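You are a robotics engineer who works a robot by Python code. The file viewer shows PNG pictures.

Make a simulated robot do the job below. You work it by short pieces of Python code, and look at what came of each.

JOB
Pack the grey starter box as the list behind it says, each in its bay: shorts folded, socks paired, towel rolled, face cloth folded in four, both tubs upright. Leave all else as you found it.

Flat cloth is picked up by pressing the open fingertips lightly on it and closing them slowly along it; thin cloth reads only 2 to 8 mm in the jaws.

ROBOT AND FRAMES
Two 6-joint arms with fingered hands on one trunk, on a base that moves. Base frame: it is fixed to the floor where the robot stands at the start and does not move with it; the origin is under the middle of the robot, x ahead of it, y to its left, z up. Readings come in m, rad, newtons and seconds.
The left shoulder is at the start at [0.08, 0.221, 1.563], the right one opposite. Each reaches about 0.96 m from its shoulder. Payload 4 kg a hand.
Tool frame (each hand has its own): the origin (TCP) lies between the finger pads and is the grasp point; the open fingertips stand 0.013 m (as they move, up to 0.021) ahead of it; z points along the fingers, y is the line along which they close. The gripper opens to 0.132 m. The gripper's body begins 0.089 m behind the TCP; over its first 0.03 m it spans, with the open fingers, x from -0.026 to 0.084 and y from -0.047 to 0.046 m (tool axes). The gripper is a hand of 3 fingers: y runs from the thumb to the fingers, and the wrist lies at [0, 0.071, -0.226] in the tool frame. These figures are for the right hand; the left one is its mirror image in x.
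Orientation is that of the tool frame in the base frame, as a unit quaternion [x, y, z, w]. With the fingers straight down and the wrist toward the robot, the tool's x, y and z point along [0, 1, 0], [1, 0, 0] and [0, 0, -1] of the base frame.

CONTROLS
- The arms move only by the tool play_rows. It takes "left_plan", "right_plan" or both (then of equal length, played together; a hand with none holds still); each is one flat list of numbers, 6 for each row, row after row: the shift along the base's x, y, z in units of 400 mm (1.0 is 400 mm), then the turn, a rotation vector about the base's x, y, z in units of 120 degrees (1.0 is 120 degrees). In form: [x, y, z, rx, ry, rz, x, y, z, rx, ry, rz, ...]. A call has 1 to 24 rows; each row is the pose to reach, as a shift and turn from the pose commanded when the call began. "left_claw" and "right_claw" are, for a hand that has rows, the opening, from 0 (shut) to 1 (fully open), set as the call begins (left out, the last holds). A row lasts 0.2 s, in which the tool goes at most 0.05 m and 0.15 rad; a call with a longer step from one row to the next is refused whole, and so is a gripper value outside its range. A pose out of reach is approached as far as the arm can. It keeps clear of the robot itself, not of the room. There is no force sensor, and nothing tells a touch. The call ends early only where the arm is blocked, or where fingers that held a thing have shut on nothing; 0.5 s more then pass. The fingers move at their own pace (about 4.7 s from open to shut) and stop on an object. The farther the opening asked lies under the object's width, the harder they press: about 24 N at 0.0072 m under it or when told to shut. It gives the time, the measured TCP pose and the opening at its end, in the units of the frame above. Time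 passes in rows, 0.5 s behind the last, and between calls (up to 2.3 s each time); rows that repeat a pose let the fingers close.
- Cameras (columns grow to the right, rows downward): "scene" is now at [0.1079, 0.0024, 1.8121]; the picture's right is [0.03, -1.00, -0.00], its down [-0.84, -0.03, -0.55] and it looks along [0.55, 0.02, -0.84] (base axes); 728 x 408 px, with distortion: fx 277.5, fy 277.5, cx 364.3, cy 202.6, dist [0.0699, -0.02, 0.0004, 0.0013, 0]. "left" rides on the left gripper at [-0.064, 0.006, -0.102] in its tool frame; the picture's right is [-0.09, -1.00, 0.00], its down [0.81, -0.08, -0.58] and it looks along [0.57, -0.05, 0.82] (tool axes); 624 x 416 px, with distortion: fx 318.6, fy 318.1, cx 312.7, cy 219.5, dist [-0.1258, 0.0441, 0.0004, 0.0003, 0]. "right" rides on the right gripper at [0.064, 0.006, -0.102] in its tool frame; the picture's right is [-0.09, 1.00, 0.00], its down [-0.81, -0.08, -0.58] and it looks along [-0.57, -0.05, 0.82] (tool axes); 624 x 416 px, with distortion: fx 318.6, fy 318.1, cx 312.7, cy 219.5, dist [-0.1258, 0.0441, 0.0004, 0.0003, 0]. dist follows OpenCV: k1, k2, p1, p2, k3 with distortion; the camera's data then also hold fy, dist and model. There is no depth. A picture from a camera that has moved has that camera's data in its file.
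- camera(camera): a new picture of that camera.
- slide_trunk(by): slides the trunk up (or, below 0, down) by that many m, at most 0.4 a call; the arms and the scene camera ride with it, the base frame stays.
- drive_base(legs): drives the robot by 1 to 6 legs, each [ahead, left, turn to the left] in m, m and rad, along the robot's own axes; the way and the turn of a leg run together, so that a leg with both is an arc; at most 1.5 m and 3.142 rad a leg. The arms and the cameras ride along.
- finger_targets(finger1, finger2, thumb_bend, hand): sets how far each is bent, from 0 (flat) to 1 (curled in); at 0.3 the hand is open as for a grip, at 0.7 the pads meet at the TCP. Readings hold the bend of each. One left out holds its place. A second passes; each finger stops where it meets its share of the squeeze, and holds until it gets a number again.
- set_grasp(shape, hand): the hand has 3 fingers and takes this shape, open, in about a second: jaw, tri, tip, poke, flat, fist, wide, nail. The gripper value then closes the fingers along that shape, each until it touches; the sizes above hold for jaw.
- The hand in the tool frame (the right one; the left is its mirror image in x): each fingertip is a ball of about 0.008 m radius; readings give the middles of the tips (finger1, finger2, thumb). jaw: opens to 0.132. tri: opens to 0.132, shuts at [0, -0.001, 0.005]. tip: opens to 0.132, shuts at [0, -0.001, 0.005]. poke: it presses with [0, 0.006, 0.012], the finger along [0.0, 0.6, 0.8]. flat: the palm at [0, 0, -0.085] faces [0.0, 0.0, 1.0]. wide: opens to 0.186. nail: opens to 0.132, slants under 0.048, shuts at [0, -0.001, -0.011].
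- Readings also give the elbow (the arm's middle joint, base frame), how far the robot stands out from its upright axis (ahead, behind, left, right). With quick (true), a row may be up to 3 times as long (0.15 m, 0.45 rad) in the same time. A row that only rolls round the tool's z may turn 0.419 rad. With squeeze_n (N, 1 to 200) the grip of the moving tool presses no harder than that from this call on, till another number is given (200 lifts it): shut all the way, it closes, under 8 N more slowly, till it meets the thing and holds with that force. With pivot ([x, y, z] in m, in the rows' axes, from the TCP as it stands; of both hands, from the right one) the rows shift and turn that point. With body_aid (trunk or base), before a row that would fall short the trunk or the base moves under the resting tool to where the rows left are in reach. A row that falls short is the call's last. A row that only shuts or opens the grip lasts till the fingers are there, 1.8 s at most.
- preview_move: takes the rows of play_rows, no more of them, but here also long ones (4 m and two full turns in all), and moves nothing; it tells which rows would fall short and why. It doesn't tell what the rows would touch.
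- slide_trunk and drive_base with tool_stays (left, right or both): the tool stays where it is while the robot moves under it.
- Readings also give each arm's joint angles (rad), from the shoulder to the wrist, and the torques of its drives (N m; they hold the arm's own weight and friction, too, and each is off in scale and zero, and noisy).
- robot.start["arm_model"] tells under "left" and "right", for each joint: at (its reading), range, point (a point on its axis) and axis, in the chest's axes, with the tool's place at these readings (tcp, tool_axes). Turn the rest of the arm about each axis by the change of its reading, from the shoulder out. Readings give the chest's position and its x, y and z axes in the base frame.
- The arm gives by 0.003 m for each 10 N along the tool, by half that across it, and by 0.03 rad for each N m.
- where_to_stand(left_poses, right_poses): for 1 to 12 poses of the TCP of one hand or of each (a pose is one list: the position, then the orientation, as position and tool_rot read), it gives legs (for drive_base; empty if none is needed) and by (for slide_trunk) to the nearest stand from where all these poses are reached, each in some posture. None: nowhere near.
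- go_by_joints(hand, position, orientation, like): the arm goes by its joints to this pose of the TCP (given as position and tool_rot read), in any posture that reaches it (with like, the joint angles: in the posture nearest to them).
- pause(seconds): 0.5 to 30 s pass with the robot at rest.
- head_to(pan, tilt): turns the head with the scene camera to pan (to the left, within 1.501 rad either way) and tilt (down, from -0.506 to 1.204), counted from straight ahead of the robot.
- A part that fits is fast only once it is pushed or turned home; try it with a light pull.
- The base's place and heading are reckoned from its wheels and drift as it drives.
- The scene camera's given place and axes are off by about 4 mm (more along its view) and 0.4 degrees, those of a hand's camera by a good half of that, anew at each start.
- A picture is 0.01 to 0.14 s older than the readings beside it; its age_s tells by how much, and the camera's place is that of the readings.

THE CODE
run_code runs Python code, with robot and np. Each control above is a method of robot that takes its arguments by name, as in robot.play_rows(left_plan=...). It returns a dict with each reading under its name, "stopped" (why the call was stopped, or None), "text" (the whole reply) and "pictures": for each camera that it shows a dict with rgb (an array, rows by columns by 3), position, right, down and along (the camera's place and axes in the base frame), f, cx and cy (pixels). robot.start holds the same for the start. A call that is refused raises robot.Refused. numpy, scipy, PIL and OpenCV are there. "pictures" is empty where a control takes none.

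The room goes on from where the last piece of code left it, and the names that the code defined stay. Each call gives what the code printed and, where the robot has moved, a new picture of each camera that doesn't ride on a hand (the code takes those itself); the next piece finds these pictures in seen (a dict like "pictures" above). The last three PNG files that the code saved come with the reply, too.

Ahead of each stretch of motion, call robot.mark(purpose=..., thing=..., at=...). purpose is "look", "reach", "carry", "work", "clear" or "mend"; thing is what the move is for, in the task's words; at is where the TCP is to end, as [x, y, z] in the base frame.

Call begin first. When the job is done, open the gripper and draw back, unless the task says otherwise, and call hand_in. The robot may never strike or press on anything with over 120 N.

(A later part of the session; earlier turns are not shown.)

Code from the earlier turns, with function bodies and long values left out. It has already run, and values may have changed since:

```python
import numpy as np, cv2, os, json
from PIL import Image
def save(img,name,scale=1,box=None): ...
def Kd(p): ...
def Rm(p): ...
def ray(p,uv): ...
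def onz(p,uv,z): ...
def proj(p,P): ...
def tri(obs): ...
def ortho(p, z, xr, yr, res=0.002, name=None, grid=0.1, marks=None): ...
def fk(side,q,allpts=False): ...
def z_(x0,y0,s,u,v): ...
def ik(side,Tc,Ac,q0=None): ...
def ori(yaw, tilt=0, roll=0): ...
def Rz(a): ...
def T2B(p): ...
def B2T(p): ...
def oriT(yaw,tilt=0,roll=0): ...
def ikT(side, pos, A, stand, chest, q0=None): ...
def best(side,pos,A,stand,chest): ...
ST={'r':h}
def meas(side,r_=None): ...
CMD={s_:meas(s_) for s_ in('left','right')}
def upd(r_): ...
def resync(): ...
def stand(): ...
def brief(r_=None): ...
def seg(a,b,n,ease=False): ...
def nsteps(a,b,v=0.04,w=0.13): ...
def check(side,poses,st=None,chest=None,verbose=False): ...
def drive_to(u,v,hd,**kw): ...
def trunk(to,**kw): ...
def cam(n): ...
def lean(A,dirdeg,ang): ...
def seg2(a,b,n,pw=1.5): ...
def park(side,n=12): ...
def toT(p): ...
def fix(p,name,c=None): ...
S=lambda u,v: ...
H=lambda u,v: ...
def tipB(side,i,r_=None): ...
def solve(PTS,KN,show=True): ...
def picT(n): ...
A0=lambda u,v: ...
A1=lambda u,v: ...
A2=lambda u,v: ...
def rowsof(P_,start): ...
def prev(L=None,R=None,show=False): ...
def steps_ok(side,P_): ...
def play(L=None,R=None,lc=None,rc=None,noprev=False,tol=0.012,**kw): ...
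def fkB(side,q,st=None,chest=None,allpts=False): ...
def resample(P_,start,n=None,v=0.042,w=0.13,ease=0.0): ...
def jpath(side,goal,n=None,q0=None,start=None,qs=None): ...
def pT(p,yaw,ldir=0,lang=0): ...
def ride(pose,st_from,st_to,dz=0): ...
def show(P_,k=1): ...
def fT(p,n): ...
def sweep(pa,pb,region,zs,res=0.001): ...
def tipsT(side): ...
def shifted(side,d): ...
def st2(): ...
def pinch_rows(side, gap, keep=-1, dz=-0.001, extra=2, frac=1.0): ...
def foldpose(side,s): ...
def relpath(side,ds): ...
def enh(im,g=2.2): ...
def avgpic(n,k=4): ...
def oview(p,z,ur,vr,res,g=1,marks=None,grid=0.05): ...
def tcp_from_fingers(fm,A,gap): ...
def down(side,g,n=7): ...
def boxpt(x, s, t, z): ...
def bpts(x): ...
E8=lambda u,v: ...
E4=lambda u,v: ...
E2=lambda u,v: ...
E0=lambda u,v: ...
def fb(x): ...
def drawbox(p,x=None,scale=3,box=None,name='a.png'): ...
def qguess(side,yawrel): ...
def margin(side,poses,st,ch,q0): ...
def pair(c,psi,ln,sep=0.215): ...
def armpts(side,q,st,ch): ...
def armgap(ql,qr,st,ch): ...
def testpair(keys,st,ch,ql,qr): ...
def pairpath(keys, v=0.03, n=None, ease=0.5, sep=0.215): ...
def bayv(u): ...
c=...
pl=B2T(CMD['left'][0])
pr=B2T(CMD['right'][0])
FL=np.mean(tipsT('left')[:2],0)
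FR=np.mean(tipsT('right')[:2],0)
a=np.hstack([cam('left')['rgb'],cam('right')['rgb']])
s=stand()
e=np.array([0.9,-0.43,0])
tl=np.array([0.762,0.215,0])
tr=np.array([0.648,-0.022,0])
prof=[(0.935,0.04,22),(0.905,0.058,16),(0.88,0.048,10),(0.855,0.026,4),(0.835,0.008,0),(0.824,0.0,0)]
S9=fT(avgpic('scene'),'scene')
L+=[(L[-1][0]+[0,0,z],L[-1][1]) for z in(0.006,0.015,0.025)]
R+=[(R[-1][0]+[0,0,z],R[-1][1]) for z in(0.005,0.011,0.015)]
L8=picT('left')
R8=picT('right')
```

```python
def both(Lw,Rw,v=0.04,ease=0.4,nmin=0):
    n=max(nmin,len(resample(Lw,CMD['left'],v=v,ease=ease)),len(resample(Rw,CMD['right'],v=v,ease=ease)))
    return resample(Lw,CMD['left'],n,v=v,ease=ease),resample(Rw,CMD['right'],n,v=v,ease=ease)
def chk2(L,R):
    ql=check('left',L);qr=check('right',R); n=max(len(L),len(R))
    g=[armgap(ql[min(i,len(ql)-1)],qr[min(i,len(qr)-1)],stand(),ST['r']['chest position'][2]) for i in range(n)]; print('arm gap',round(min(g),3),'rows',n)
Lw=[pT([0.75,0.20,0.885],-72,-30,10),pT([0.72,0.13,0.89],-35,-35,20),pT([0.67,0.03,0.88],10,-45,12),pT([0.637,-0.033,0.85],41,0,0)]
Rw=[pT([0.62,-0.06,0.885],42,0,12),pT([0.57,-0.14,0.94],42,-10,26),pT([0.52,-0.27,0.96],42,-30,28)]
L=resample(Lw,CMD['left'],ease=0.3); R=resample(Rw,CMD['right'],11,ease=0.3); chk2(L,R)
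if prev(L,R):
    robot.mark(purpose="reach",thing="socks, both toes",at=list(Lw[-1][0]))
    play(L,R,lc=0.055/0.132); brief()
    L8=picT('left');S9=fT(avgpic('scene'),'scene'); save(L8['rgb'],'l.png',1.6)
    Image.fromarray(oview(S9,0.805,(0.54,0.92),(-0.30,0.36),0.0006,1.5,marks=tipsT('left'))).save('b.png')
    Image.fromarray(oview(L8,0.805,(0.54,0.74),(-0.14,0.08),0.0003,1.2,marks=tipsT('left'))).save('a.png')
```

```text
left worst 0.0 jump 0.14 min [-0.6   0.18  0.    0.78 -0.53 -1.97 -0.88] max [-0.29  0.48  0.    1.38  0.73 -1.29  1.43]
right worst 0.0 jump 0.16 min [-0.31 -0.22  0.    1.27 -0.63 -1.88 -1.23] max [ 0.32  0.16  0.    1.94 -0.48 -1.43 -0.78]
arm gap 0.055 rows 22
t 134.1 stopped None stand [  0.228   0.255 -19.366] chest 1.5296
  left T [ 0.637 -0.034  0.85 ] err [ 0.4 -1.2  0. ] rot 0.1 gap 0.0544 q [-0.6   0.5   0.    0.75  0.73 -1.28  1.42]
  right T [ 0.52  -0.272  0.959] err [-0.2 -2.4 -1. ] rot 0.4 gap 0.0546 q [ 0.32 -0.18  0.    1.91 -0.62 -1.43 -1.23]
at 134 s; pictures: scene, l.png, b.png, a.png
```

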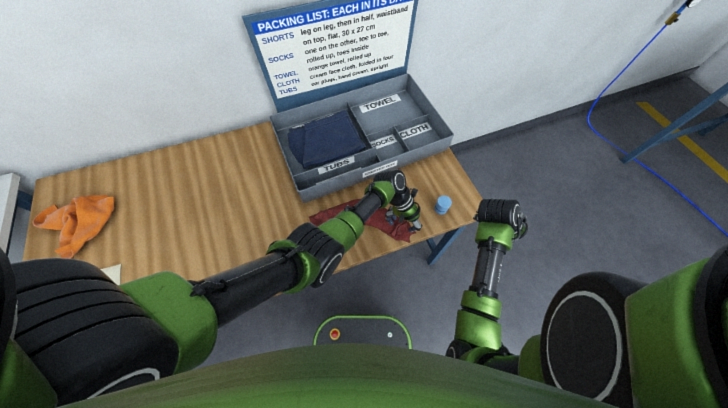

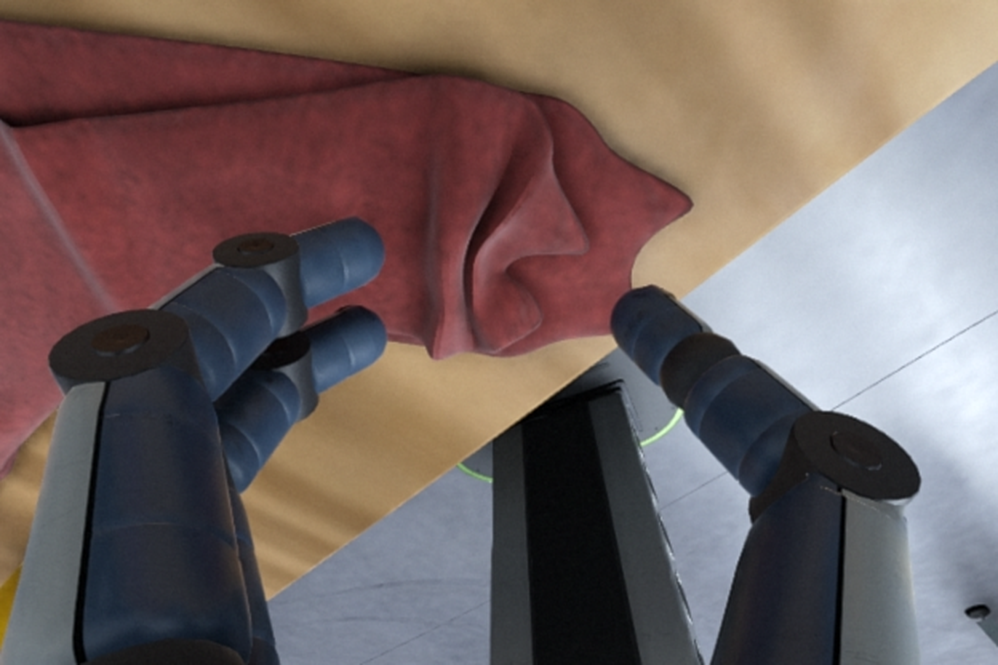

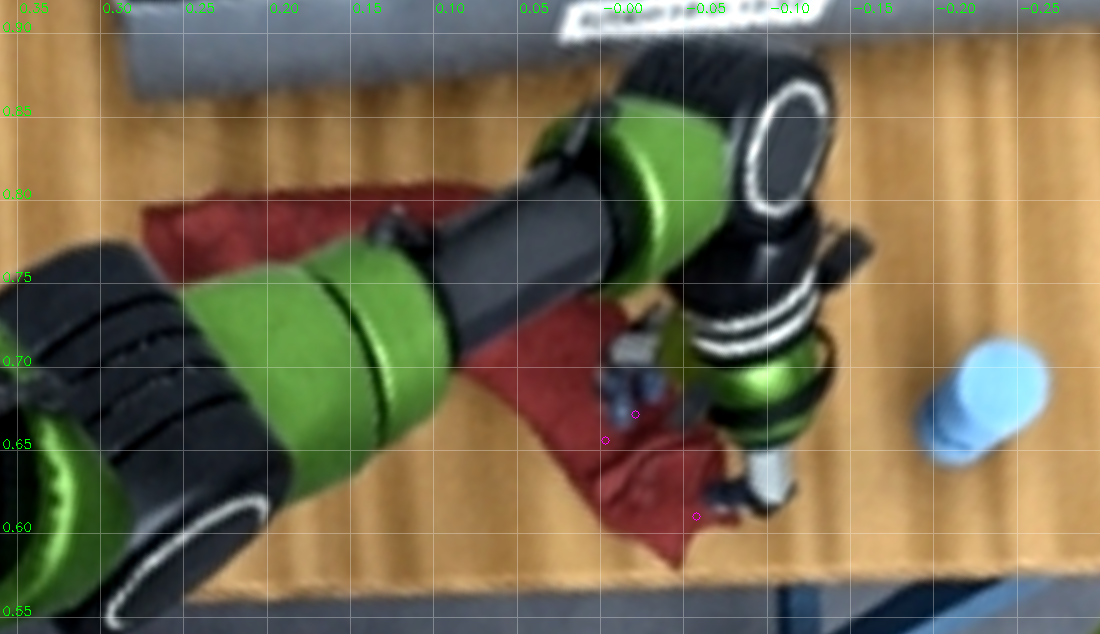

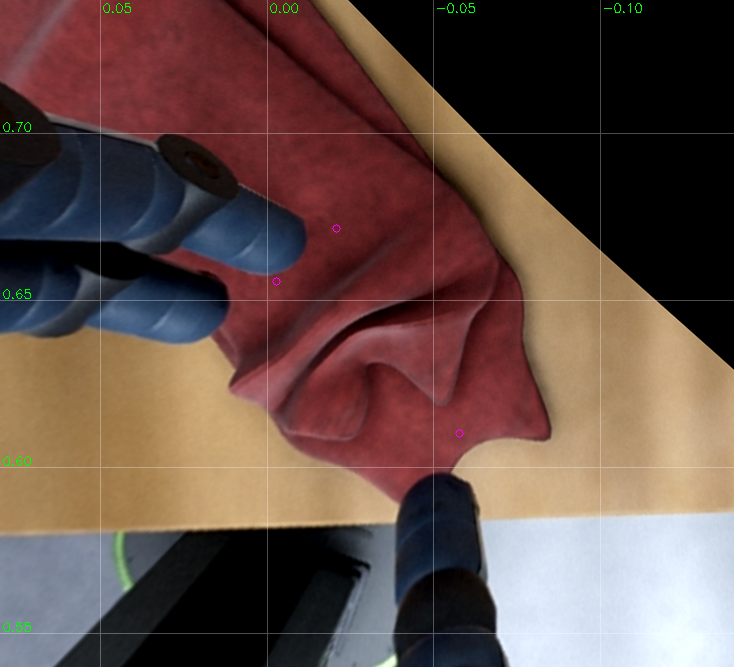

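```python
g=[0.640,-0.030]
L=resample([pT(g+[0.825],41,41,3)],CMD['left'],3)+[pT(g+[0.8195],41,41,3),pT(g+[0.8165],41,41,3)]
play(L); st2()
robot.mark(purpose="work",thing="socks: pinch both toes",at=list(CMD['left'][0]))
play(pinch_rows('left',0.054,keep=1,frac=0.8,dz=-0.0015,extra=1),lc=0); st2(); print(ST['r']['left_fingertips'])
save(cam('left')['rgb'],'l.png',1.6)
```

```text
left z 0.8173 err [ 0.6 -1.3  0.8] gap 0.0544 tipz [0.806 0.806 0.804] tq [-0.02, 13.2, 1.29, 2.39, 0.35, 0.01, -0.31]
right z 0.9591 err [-0.5 -2.1 -0.9] gap 0.0546 tipz [0.946 0.957 0.942] tq [2.26, 7.12, 1.11, 6.96, -0.51, 0.21, 0.16]
left z 0.8181 err [ 1.6 -2.6  3.1] gap 0.0 tipz [0.804 0.805 0.803] tq [-1.79, 10.77, 1.98, 0.43, 0.14, -0.09, -0.32]
right z 0.9594 err [-0.7 -1.8 -0.6] gap 0.0546 tipz [0.946 0.957 0.942] tq [1.37, 6.58, 1.32, 6.21, -0.58, 0.21, 0.26]
[[-0.0119, 0.0096, 0.0067], [0.0117, 0.0066, 0.0054], [-0.0008, -0.0118, 0.0064]]
at 139 s; pictures: scene, l.png
```

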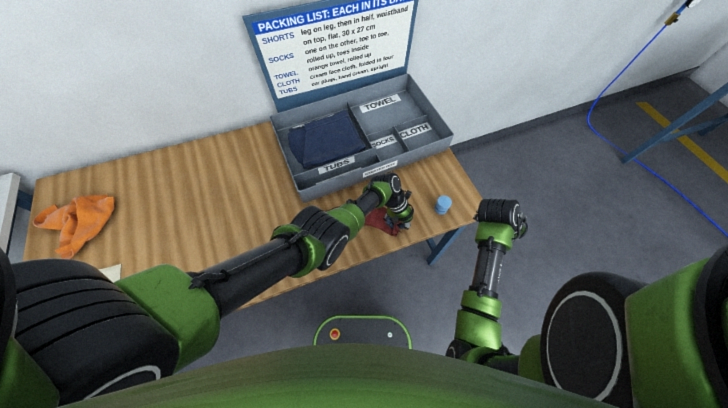

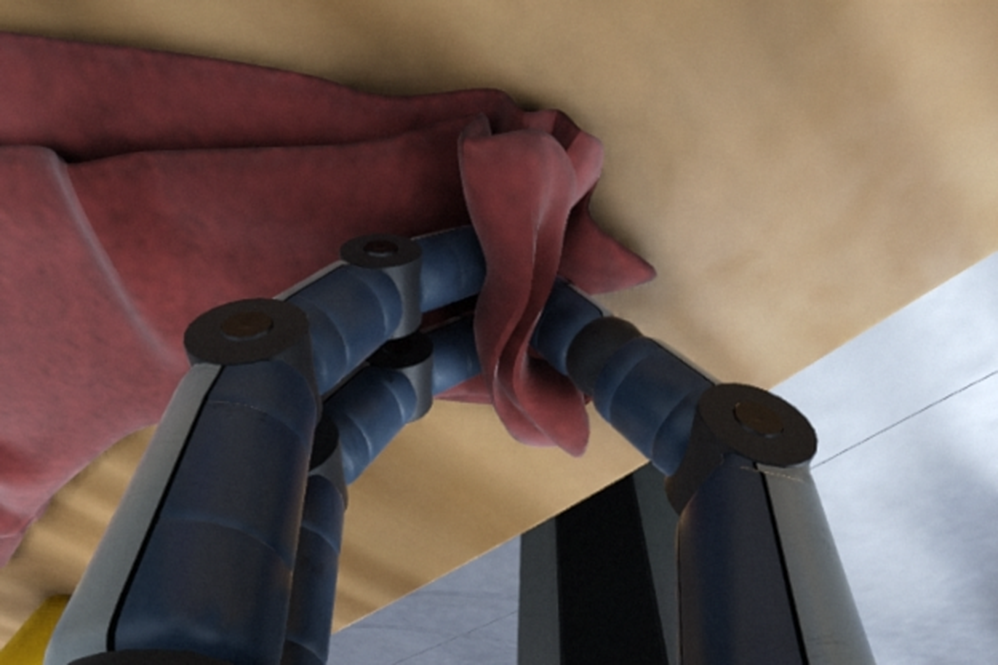

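```python
SF=(0.24,0.43,0)
Lw=[pT([0.662,-0.010,0.86],42,0,0),pT([0.685,0.02,0.93],50,-45,8),pT([0.715,0.10,1.02],66,-35,26)]
L=resample(Lw,CMD['left'],v=0.03,ease=0.4); check('left',L); show([ride(Lw[-1],stand(),SF)])
robot.mark(purpose="carry",thing="sock pair, turned over onto the free table",at=list(T2B([0.75,0.80,0.84])))
play(L); brief()
save(cam('left')['rgb'],'l.png',1.4); save(enh(avgpic('scene')['rgb'],1.3),'a.png',6,(280,150,460,280)); save(cam('right')['rgb'],'r.png',1.2)
```

```text
left worst 0.0 jump 0.18 min [-0.56 -0.06  0.    0.67  0.69 -1.43  1.37] max [-0.31  0.51  0.    1.93  0.71 -1.24  1.65]
    [0.751 0.446 1.02 ] z [ 0.42 -0.12 -0.9 ] y [ 0.1   0.99 -0.08]
t 142.7 stopped None stand [  0.228   0.255 -19.366] chest 1.5296
  left T [0.715 0.099 1.019] err [ 0.3 -1.2 -0.6] rot 0.1 gap 0.0 q [-0.32 -0.04  0.    1.91  0.68 -1.3   1.65]
  right T [ 0.52  -0.272  0.959] err [-0.  -1.8 -0.8] rot 0.4 gap 0.0546 q [ 0.32 -0.18  0.    1.91 -0.62 -1.43 -1.23]
at 143 s; pictures: scene, l.png, a.png, r.png
```

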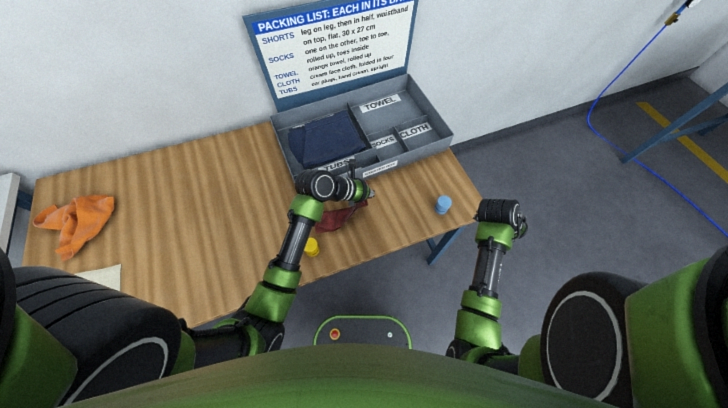

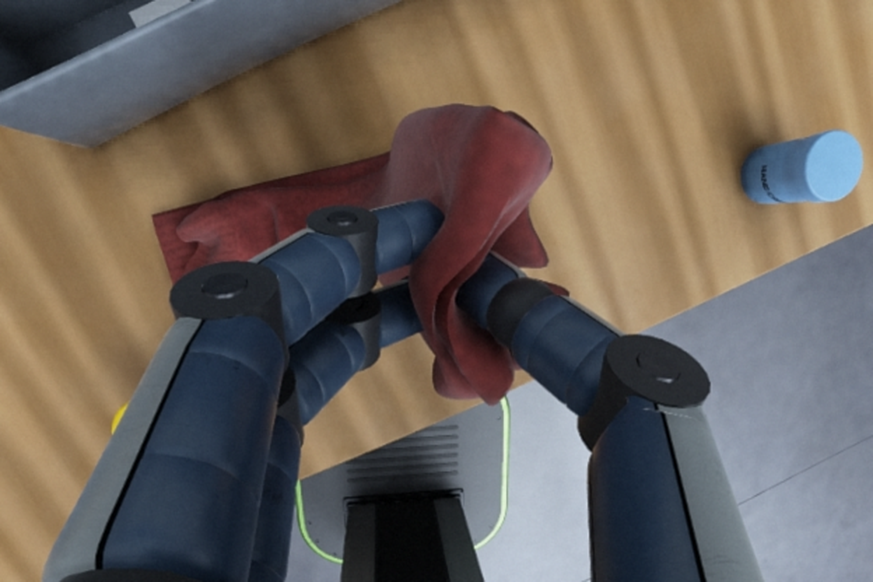

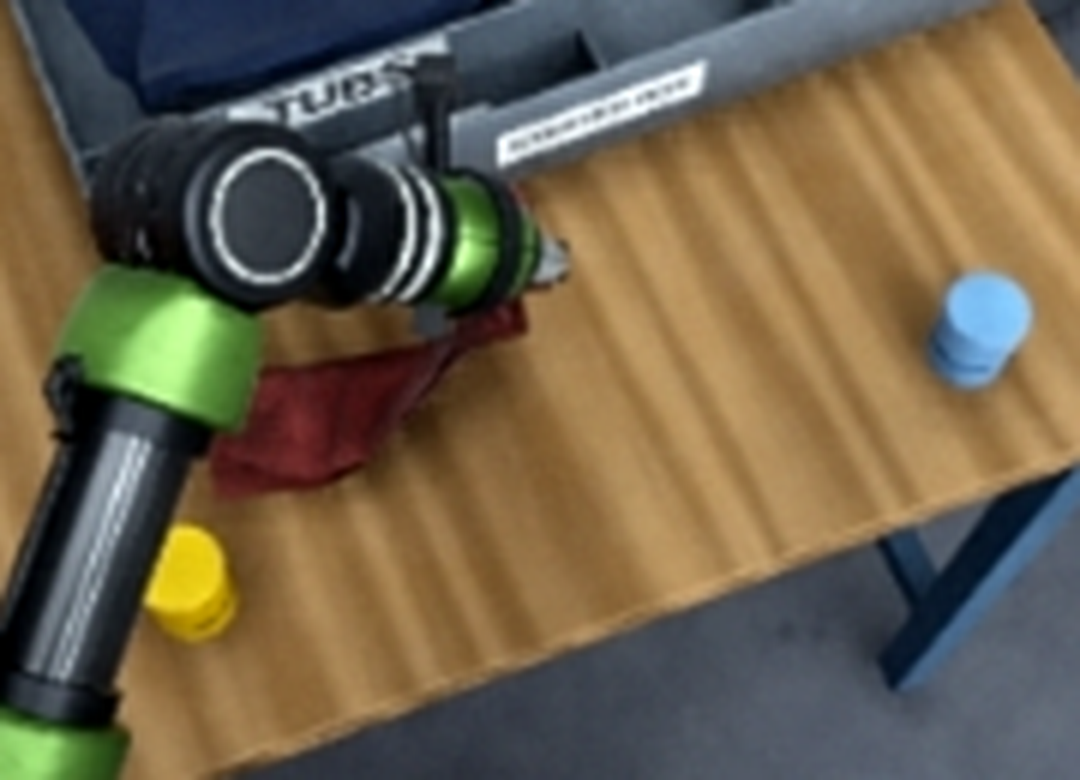

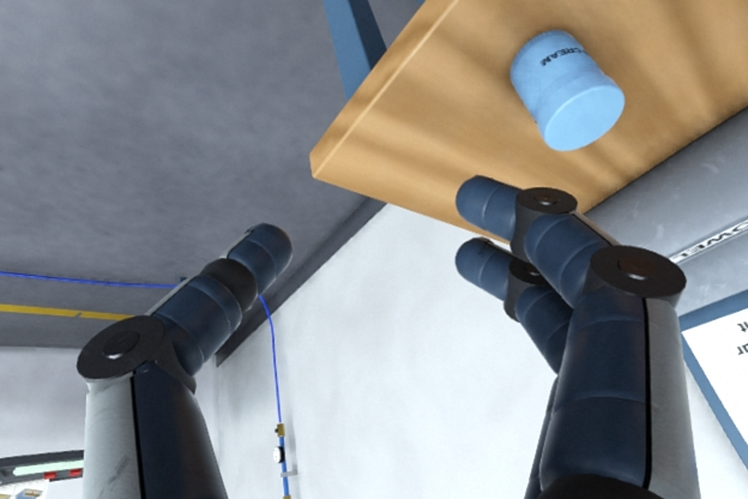

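```python
SF=(0.26,0.43,0)
drive_to(*SF); resync(); brief()
Lw=[pT([0.765,0.58,0.99],88,0,20),pT([0.755,0.72,0.92],90,30,10),pT([0.75,0.81,0.865],90,90,10)]
L=resample(Lw,CMD['left'],v=0.035,ease=0.4); check('left',L)
play(L); brief()
save(cam('left')['rgb'],'l.png',1.4); S9=fT(avgpic('scene'),'scene')
Image.fromarray(oview(S9,0.806,(0.54,0.95),(0.2,0.95),0.0006,1.3,marks=tipsT('left'))).save('b.png')
```

```text
t 144.4 stopped None stand [ 0.26   0.434 -0.172] chest 1.5296
  left T [0.771 0.438 1.02 ] err [0. 0. 0.] rot 0.0 gap 0.0 q [-0.32 -0.04  0.    1.91  0.69 -1.3   1.65]
  right T [0.708 0.025 0.958] err [0. 0. 0.] rot 0.0 gap 0.0546 q [ 0.32 -0.19  0.    1.91 -0.63 -1.43 -1.23]
left worst 0.0 jump 0.08 min [-0.3  -0.09  0.    1.29  0.47 -1.72  1.15] max [ 0.43  0.19  0.    1.93  0.7  -1.32  1.65]
t 148.8 stopped None stand [ 0.26   0.435 -0.172] chest 1.5296
  left T [0.75  0.814 0.865] err [-0.1  3.6 -0.2] rot 0.3 gap 0.0 q [ 0.44  0.21  0.    1.27  0.48 -1.7   1.14]
  right T [0.708 0.029 0.96 ] err [-0.5  4.5  1.7] rot 0.3 gap 0.0546 q [ 0.32 -0.19  0.    1.92 -0.63 -1.43 -1.23]
at 149 s; pictures: scene, l.png, b.png
```

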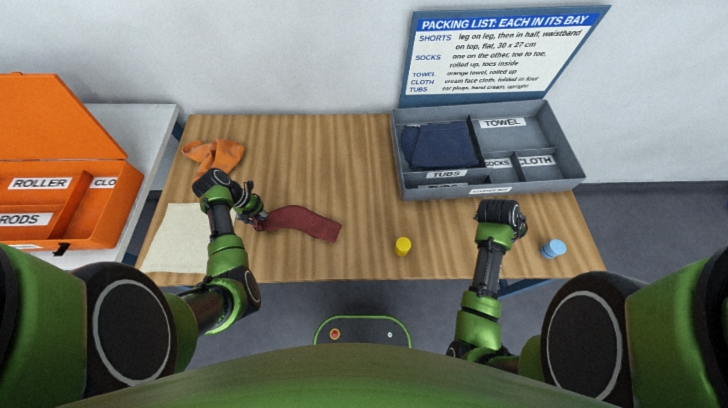

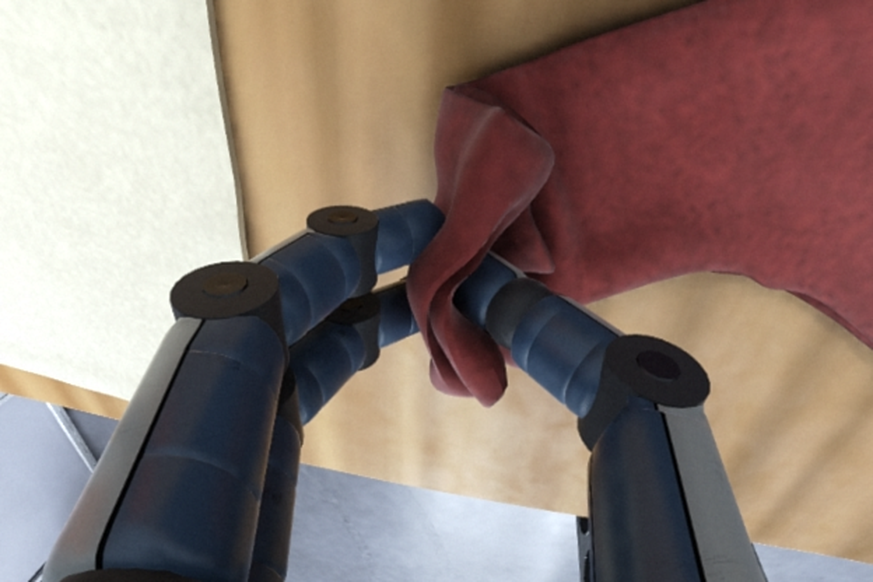

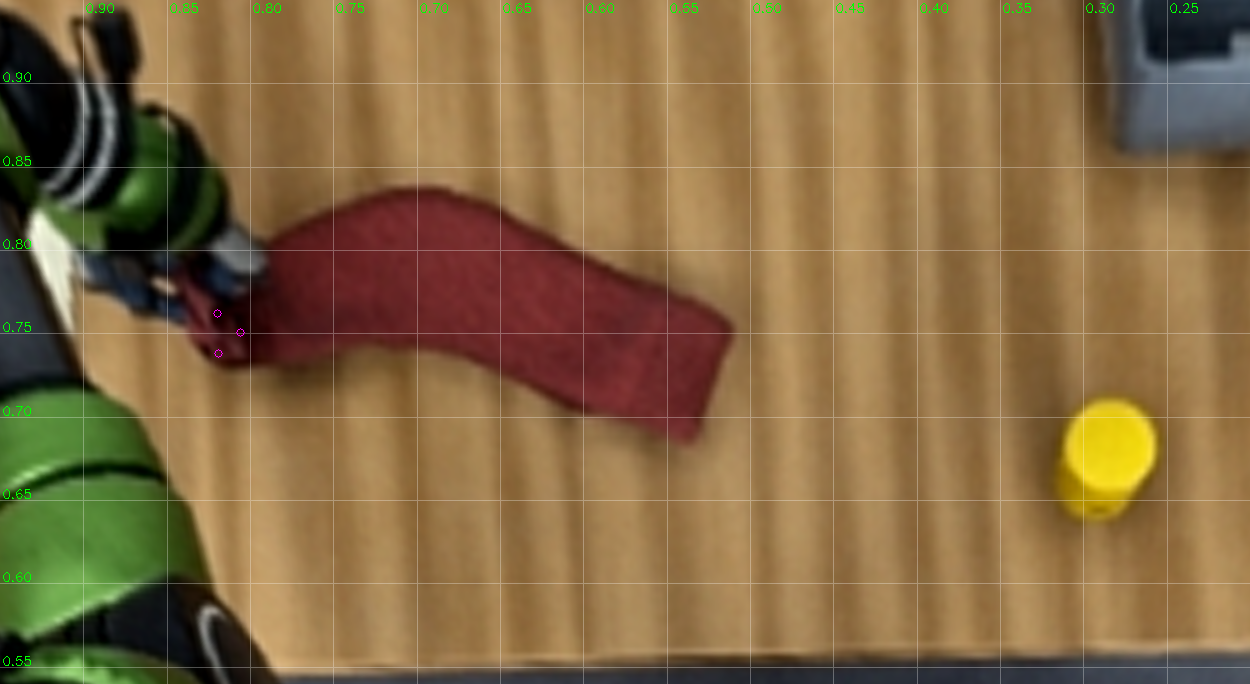

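```python
CMD['left']=meas('left'); CMD['right']=meas('right')
def tp(p,yaw,tilt): return pT(p,yaw,yaw,tilt)
def fw(yaw): return -np.array([np.cos(np.radians(yaw)),np.sin(np.radians(yaw)),0])
robot.mark(purpose="work",thing="socks: roll up from the toes",at=list(T2B([0.755,0.80,0.83])))
L=resample([tp([0.752,0.818,0.848],100,30),tp([0.757,0.808,0.835],107,50),tp([0.762,0.793,0.829],108,58)],CMD['left'],v=0.02,ease=0.3); check('left',L)
play(L); a=cam('left')['rgb']
p0=B2T(CMD['left'][0]); f=fw(108)
L=[tp(p0+f*d+[0,0,z],108,t) for d,z,t in[(0.001,0.001,56),(0.002,0.002,52),(0.003,0.003,46),(0.004,0.004,39),(0.005,0.005,32),(0.005,0.006,25),(0.005,0.008,18),(0.005,0.009,11),(0.005,0.010,4),(0.005,0.011,-3)]]
play(L,lc=0.055/0.132); brief(); L8=picT('left')
Image.fromarray(np.hstack([a,L8['rgb']])).resize((1560,520)).save('l.png')
```

```text
left worst 0.0 jump 0.16 min [-0.02  0.16  0.    0.73 -0.31 -1.65  1.2 ] max [ 0.41  0.38  0.    1.31  0.42 -1.23  2.03]
t 153.6 stopped None stand [ 0.26   0.435 -0.172] chest 1.5296
  left T [0.764 0.788 0.841] err [ 0.6 -0.3  0.7] rot 0.4 gap 0.0556 q [ 0.5   0.23  0.    1.12  0.74 -1.53  1.28]
  right T [0.708 0.029 0.96 ] err [0.1 0.3 0.2] rot 0.0 gap 0.0546 q [ 0.32 -0.19  0.    1.92 -0.63 -1.43 -1.23]
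at 154 s; pictures: scene, l.png
```

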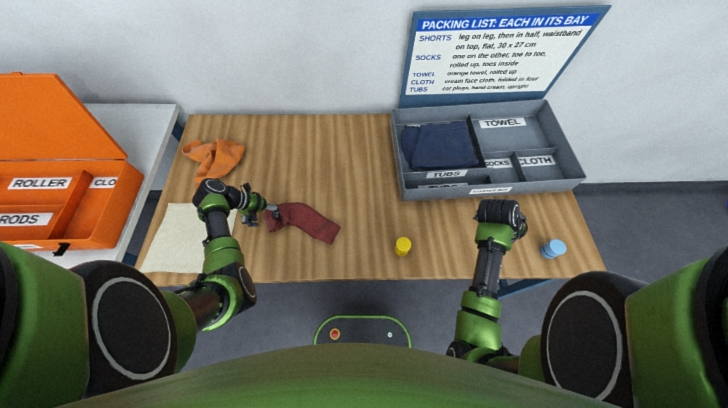

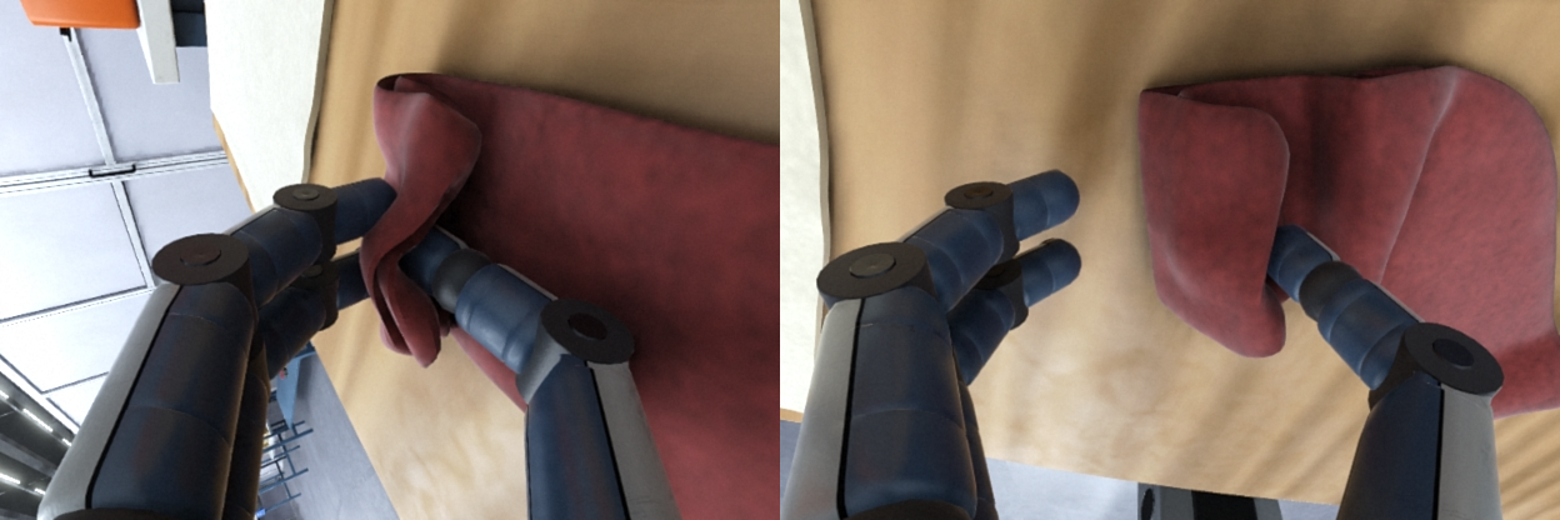

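```python
def rollview(name='a.png',ur=(0.66,0.88),vr=(0.48,0.88),z=0.812,side='left'):
    global L8,S9
    L8=picT(side); S9=fT(avgpic('scene'),'scene')
    a=oview(L8,z,ur,vr,0.0005,1.3,marks=tipsT(side),grid=0.02); b=oview(S9,z,ur,vr,0.0005,1.6,marks=tipsT(side),grid=0.02)
    c=np.array(Image.fromarray(L8['rgb']).resize((int(a.shape[0]*2*624/416*0.7),int(a.shape[0]*2*0.7)),Image.LANCZOS)); c=np.vstack([c,np.zeros((a.shape[0]*2-c.shape[0],c.shape[1],3),np.uint8)])
    Image.fromarray(np.hstack([np.vstack([a,b]),c])).save(name)
rollview(); print(tipsT('left'))
```

```text
[array([0.765, 0.825, 0.834]), array([0.742, 0.819, 0.834]), array([0.776, 0.753, 0.839])]
at 154 s; pictures: a.png
```

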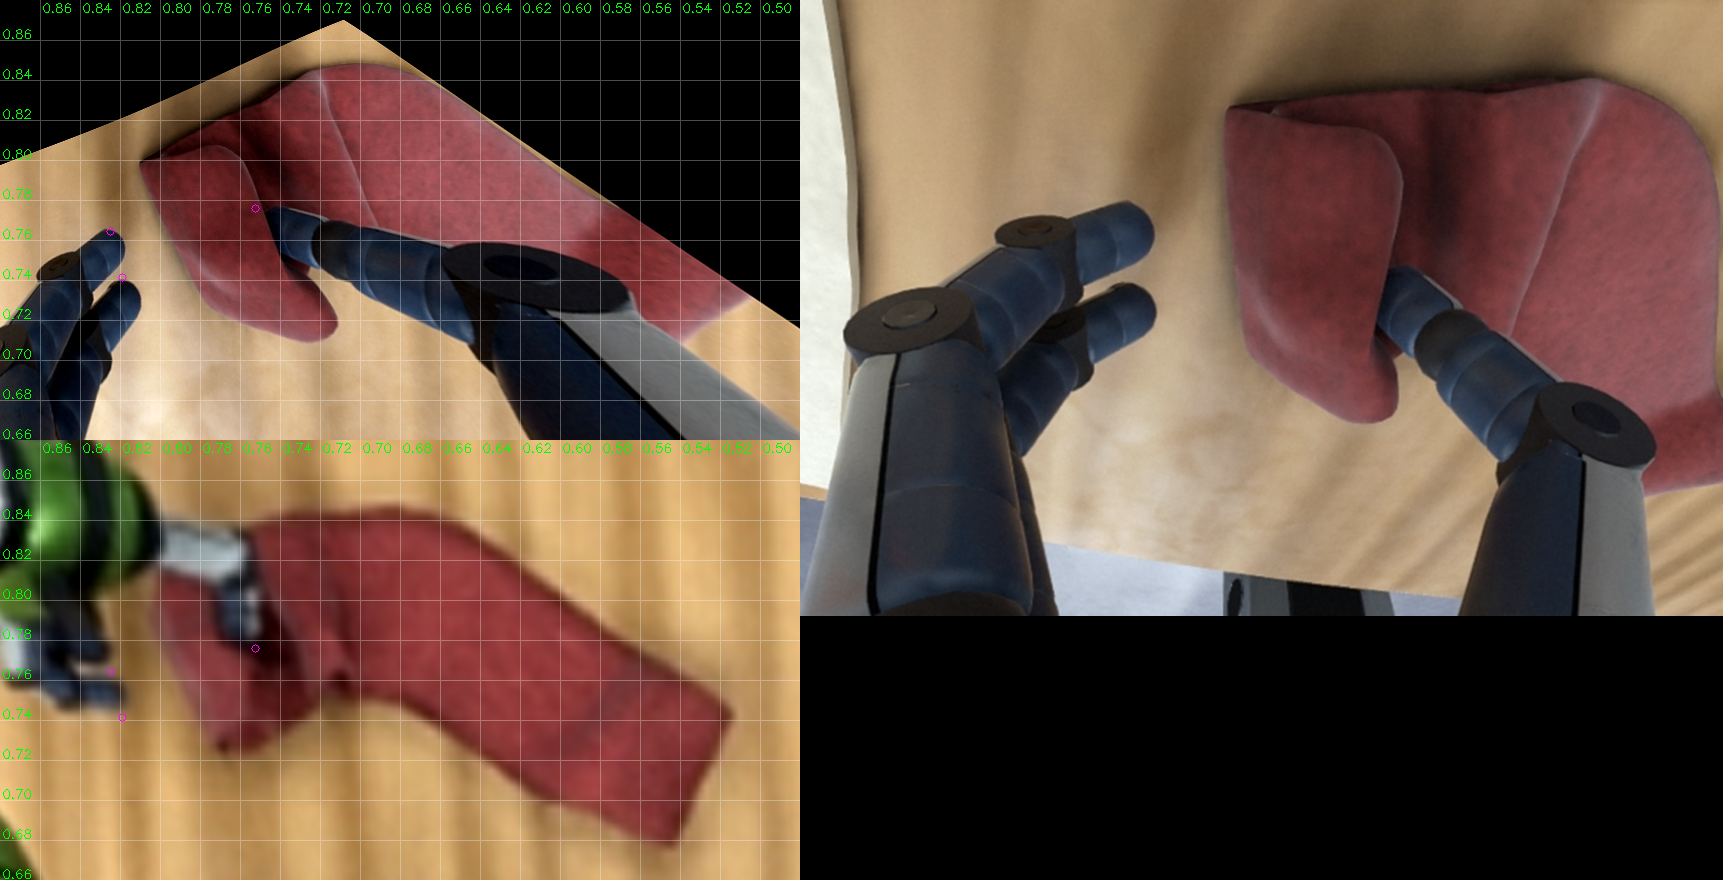

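```python
def grip_pose(rear,zr,gap,yaw,tilt):
    # pose with the middle of the two fingertips at 'rear' (u,v), ball centre height zr
    A=tp([0,0,0],yaw,tilt)[1]
    return (T2B([rear[0],rear[1],zr])-A@np.array([0,gap/2+0.008,0.0058]),A)
def openrows(rear0,z0,rear1,z1,g0,g1,yaw0,yaw1,t0,t1,n):
    out=[]
    for i in range(1,n+1):
        k=i/n; g=g0+np.sign(g1-g0)*min(abs(g1-g0),0.0056*i)
        out.append(grip_pose(np.array(rear0)+(np.array(rear1)-rear0)*k,z0+(z1-z0)*k,g,yaw0+(yaw1-yaw0)*k,t0+(t1-t0)*k))
    return out
L=openrows([0.7535,0.822],0.834,[0.757,0.816],0.826,0.0556,0.08,108,110,-3,-8,5)
L+=openrows([0.757,0.816],0.826,[0.757,0.816],0.8105,0.08,0.08,110,110,-8,-10,2)
check('left',L); play(L,lc=0.08/0.132); rollview(); print(tipsT('left'))
```

```text
left worst 0.0 jump 0.05 min [ 0.5   0.22  0.    0.99  0.75 -1.53  1.23] max [ 0.52  0.26  0.    1.13  0.86 -1.49  1.3 ]
[array([0.768, 0.82 , 0.812]), array([0.746, 0.812, 0.811]), array([0.789, 0.725, 0.83 ])]
at 156 s; pictures: scene, a.png
```

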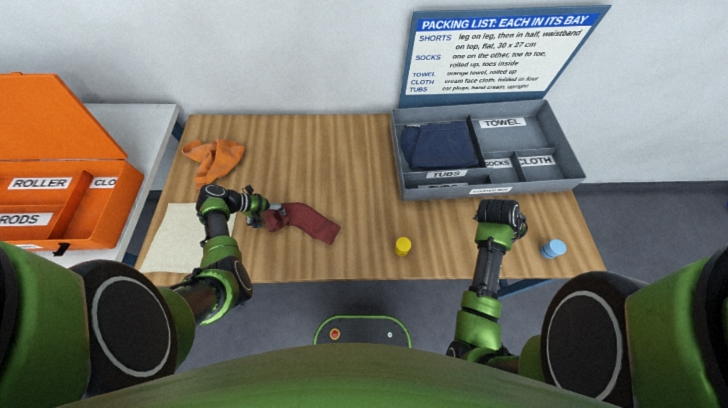

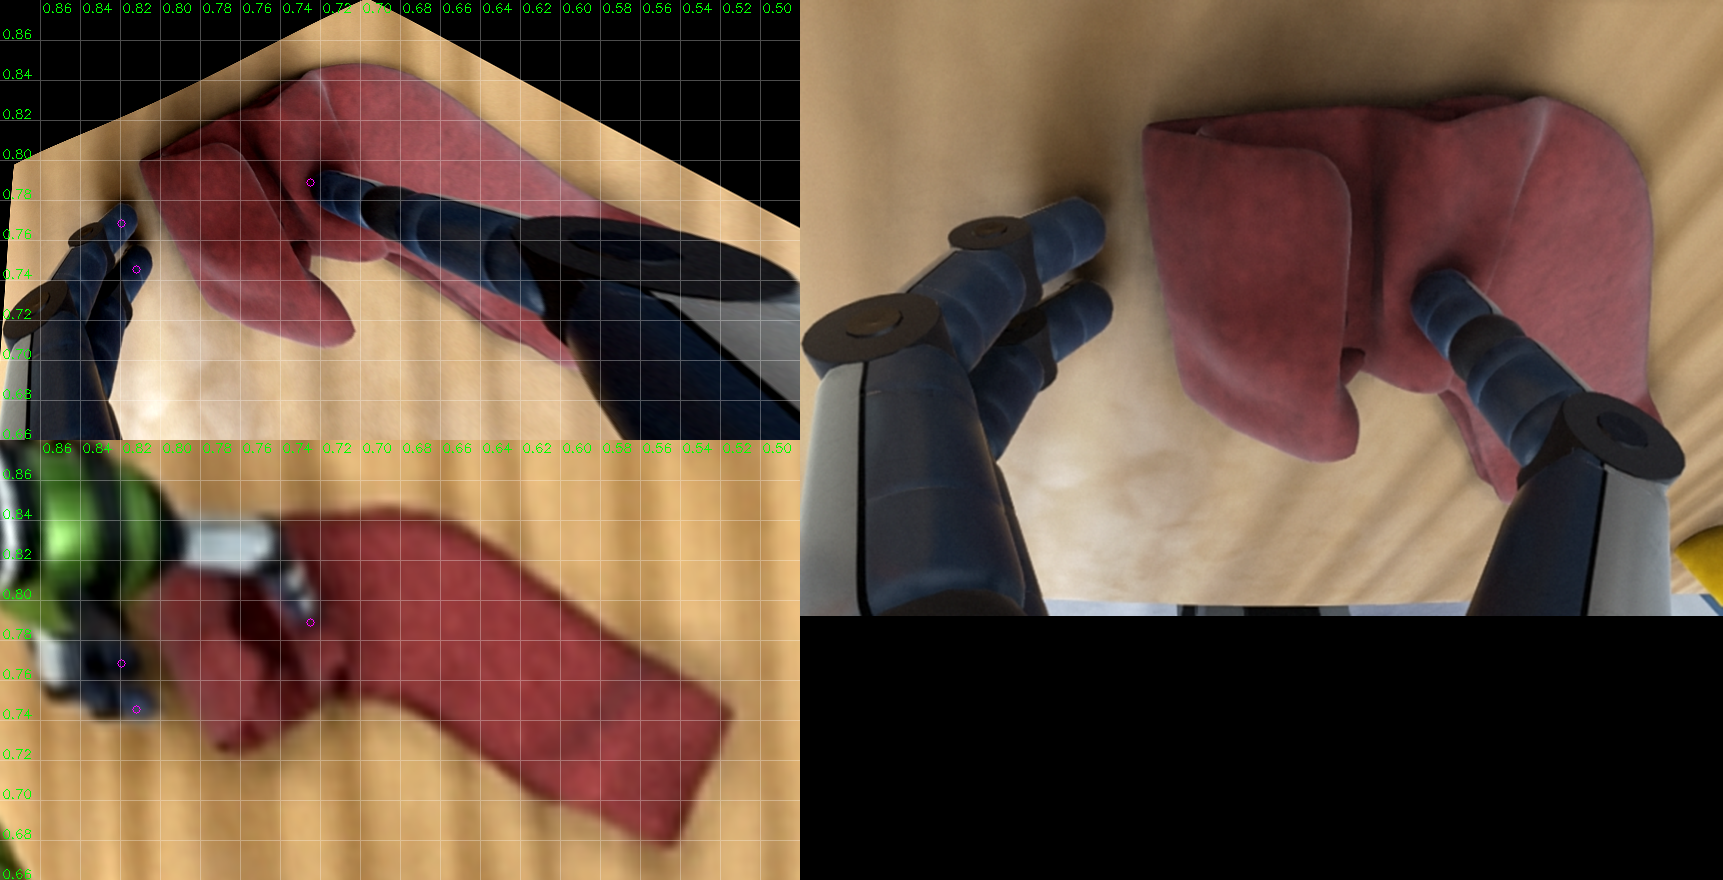

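```python
L=openrows([0.757,0.816],0.8105,[0.760,0.812],0.8105,0.08,0.08,110,110,-10,-32,3)
L2_=openrows([0.760,0.812],0.8105,[0.766,0.797],0.8125,0.08,0.014,110,110,-32,-32,12)
check('left',L+L2_)
play(L); a=cam('left')['rgb']; play(L2_,lc=0.014/0.132); b=cam('left')['rgb']
p0=B2T(CMD['left'][0]); print(p0,ST['r']['left_finger_gap'])
p1=np.array([p0[0]+0.004,p0[1]-0.004,0.839])
L=[tp(p0+(p1-p0)*np.array([k,k,min(1,k*1.6)]),110-12*k,-32+90*k) for k in np.arange(1,13)/12]
check('left',L); play(L); c=cam('left')['rgb']; brief()
Image.fromarray(np.vstack([np.hstack([a,b]),np.hstack([c,np.array(Image.fromarray(enh(avgpic('scene')['rgb'],1.4)).crop((220,170,370,270)).resize((624,416),Image.LANCZOS))])])).save('b.png')
```

```text
left worst 0.0019 jump 0.21 min [ 0.57  0.3   0.    0.21  0.96 -1.66  0.76] max [ 0.7   0.61  0.    0.91  1.13 -1.55  1.15]
left hand would fall short: row 10, 11, 12 (row 10: the arm is stretched; short by 0.004 m and 0.0 rad; the last pose is in reach with the trunk moved by -0.1 m; with body_aid the robot looks for a place from which the rows are in reach)
left fingertips at the last pose, as now bent (base frame): [[0.477, 1.023, 0.796], [0.458, 1.008, 0.796], [0.517, 0.951, 0.848]]
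Traceback (most recent call last):
  File "code70", line 5, in <module>
    play(L); a=cam('left')['rgb']; play(L2_,lc=0.014/0.132); b=cam('left')['rgb']
                                   ~~~~^^^^^^^^^^^^^^^^^^^^
  File "code16", line 25, in play
    if not noprev: assert prev(L,R),'preview short'
                          ~~~~^^^^^
AssertionError: preview short
at 157 s; pictures: scene
```

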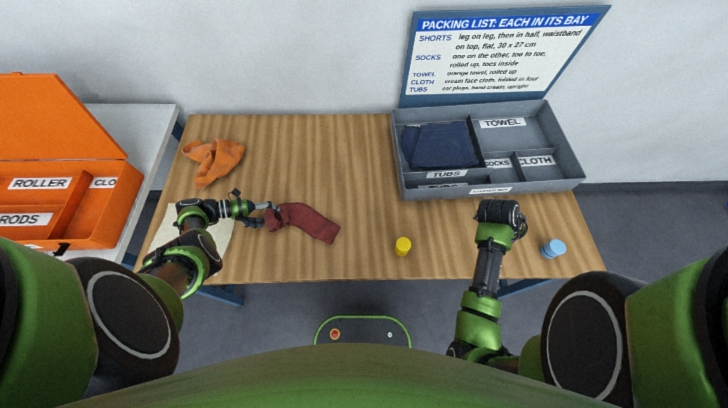

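```python
for ch in (1.50,1.47,1.44,1.41):
    o=[]
    for p_,yaw in(([0.772,0.78,0.826],110),([0.78,0.72,0.83],85),([0.76,0.65,0.83],62),([0.72,0.56,0.835],62)):
        m,qs=margin('left',[tp(p_,yaw,t) for t in(-35,-15,5,25,45,60)],stand(),ch,np.array(ST['r']['left_joint angles'])); o.append(m)
    print(ch,np.array(o))
```

```text
1.5 [ 0.116 -0.099 -0.15   0.022]
1.47 [ 0.215 -0.891 -0.037 -0.131]
1.44 [ 0.176 -1.014 -1.19  -0.251]
1.41 [ 0.141 -0.172 -1.316 -0.341]
at 157 s; pictures: none, as the robot has not moved
```

```python
for ch in (1.50,):
    for p_,yaw in(([0.772,0.78,0.826],110),([0.78,0.72,0.83],85),([0.76,0.65,0.83],62)):
        m,qs=margin('left',[tp(p_,yaw,t) for t in(-35,-15,5,25,45,60)],stand(),ch,np.array(ST['r']['left_joint angles'])); print(yaw,m); print(qs)
```

```text
110 0.11605820577267843
[[ 0.697  0.445  0.     0.59   1.165 -1.72   0.961]
 [ 0.57   0.255  0.     1.067  0.926 -1.603  1.246]
 [ 0.402  0.193  0.     1.246  0.611 -1.495  1.457]
 [ 0.218  0.201  0.     1.246  0.262 -1.42   1.67 ]
 [ 0.05   0.278  0.     1.065 -0.085 -1.373  1.891]
 [-0.051  0.403  0.     0.761 -0.33  -1.323  2.08 ]]
85 -0.09906510623497869
[[ 0.51   0.673  0.     0.211  0.969 -1.793  0.718]
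 [ 0.408  0.356  0.     0.93   0.83  -1.785  1.049]
 [ 0.26   0.22   0.     1.222  0.572 -1.661  1.216]
 [ 0.08   0.156  0.     1.316  0.258 -1.522  1.388]
 [-0.101  0.157  0.     1.241 -0.088 -1.404  1.603]
 [-0.219  0.208  0.     1.064 -0.355 -1.34   1.799]]
62 -0.15028950661377785
[[ 0.311  0.684  0.     0.211  0.809 -1.904  0.619]
 [ 0.224  0.361  0.     0.923  0.725 -1.931  0.892]
 [ 0.093  0.179  0.     1.276  0.514 -1.793  1.022]
 [-0.079  0.066  0.     1.429  0.24  -1.603  1.16 ]
 [-0.271  0.015  0.     1.415 -0.085 -1.415  1.369]
 [-0.406  0.025  0.     1.295 -0.359 -1.311  1.582]]
at 157 s; pictures: none, as the robot has not moved
```

```python
trunk(1.495,tool_stays='both'); cam('left'); brief()
def sheet(ims,name='b.png',crop=(220,170,370,270)):
    ims=list(ims)+[np.array(Image.fromarray(enh(avgpic('scene')['rgb'],1.4)).crop(crop).resize((624,416),Image.LANCZOS))]
    if len(ims)%2: ims.append(ims[0]*0)
    Image.fromarray(np.vstack([np.hstack(ims[i:i+2]) for i in range(0,len(ims),2)])).save(name)
a=cam('left')['rgb']; play(L2_,lc=0.014/0.132); b=cam('left')['rgb']
p0=B2T(CMD['left'][0]); print(p0,ST['r']['left_finger_gap'])
p1=np.array([p0[0]+0.004,p0[1]-0.004,0.839])
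L=[tp(p0+(p1-p0)*np.array([k,k,min(1,k*1.6)]),110-12*k,-32+90*k) for k in np.arange(1,13)/12]
check('left',L); play(L); c=cam('left')['rgb']; brief()
sheet([a,b,c])
```

```text
t 158.2 stopped None stand [ 0.26   0.435 -0.172] chest 1.4945
  left T [0.773 0.777 0.841] err [ 0.5 -0.1  0.5] rot 0.2 gap 0.0792 q [ 0.67  0.36  0.    0.84  1.16 -1.74  1.11]
  right T [0.708 0.029 0.96 ] err [0.4 0.2 0.2] rot 0.0 gap 0.0546 q [ 0.32 -0.18  0.    2.01 -0.62 -1.51 -1.29]
[0.769 0.788 0.825] 0.0073
left worst 0.0 jump 0.14 min [-0.05  0.18  0.    0.91 -0.31 -1.7   1.13] max [ 0.65  0.33  0.    1.33  1.04 -1.4   1.83]
t 164.4 stopped None stand [ 0.26   0.435 -0.172] chest 1.4946
  left T [0.773 0.784 0.839] err [-0.4 -0.4  0.2] rot 0.5 gap 0.0073 q [-0.04  0.25  0.    1.07 -0.31 -1.39  1.82]
  right T [0.708 0.029 0.959] err [ 0.4 -0.7 -0.4] rot 0.0 gap 0.0546 q [ 0.32 -0.18  0.    2.01 -0.62 -1.51 -1.29]
at 165 s; pictures: scene, b.png
```

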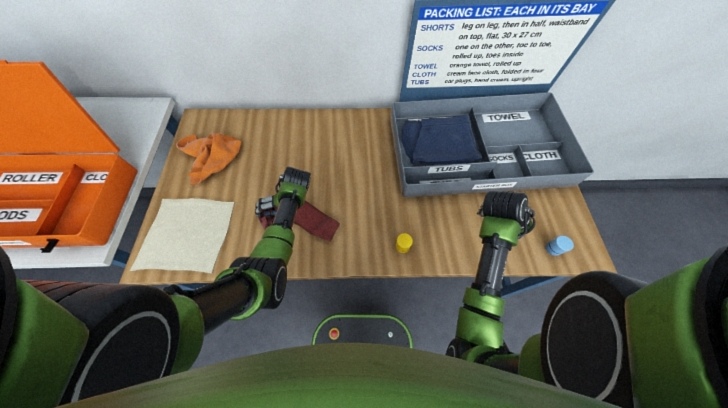

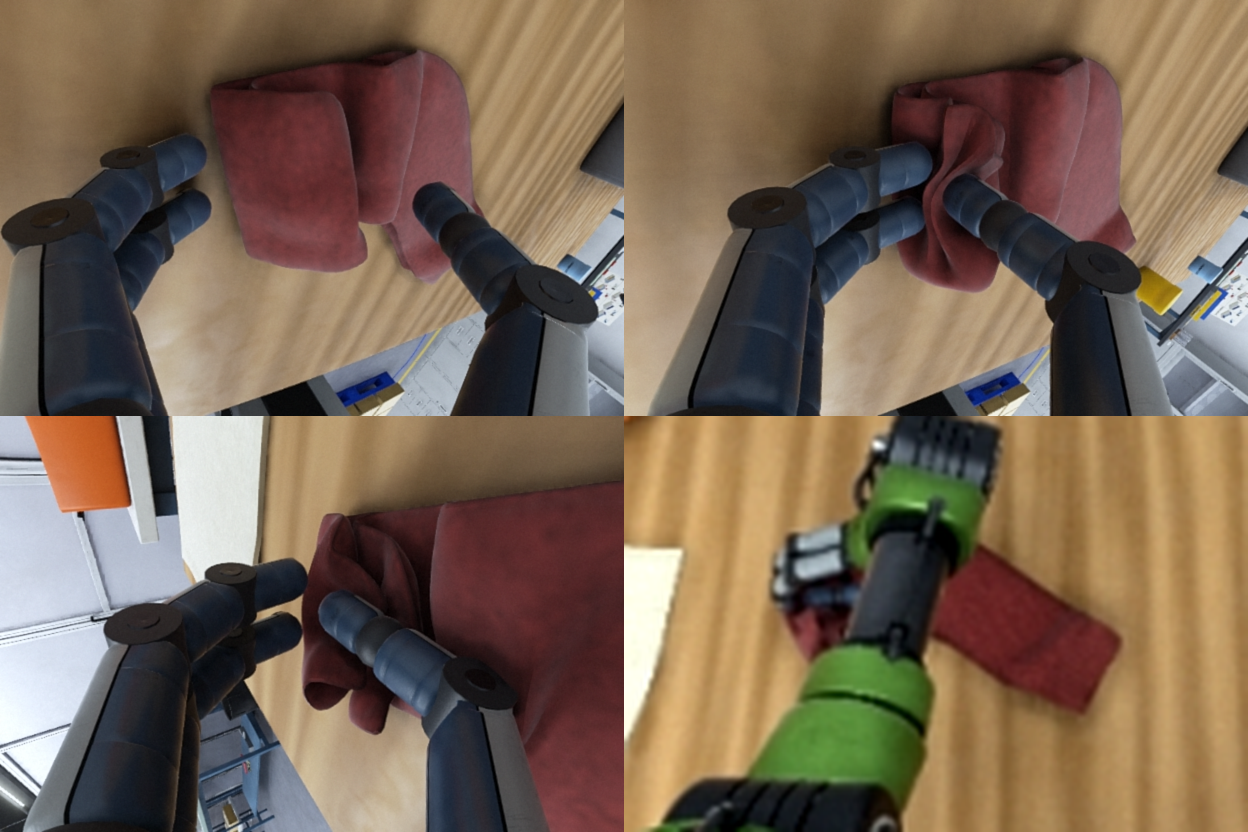

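```python
robot.mark(purpose="mend",thing="socks: grip the core anew",at=list(T2B([0.775,0.775,0.85])))
p0=B2T(CMD['left'][0]); p1=np.array([0.775,0.775,0.862])
L=[tp(p0+(p1-p0)*k**0.8,98+4*k,58-63*k) for k in np.arange(1,11)/10]
play(L,lc=0.07/0.132); rollview(); print(tipsT('left'))
```

```text
[array([0.777, 0.818, 0.854]), array([0.753, 0.813, 0.854]), array([0.784, 0.732, 0.861])]
at 168 s; pictures: scene, a.png
```

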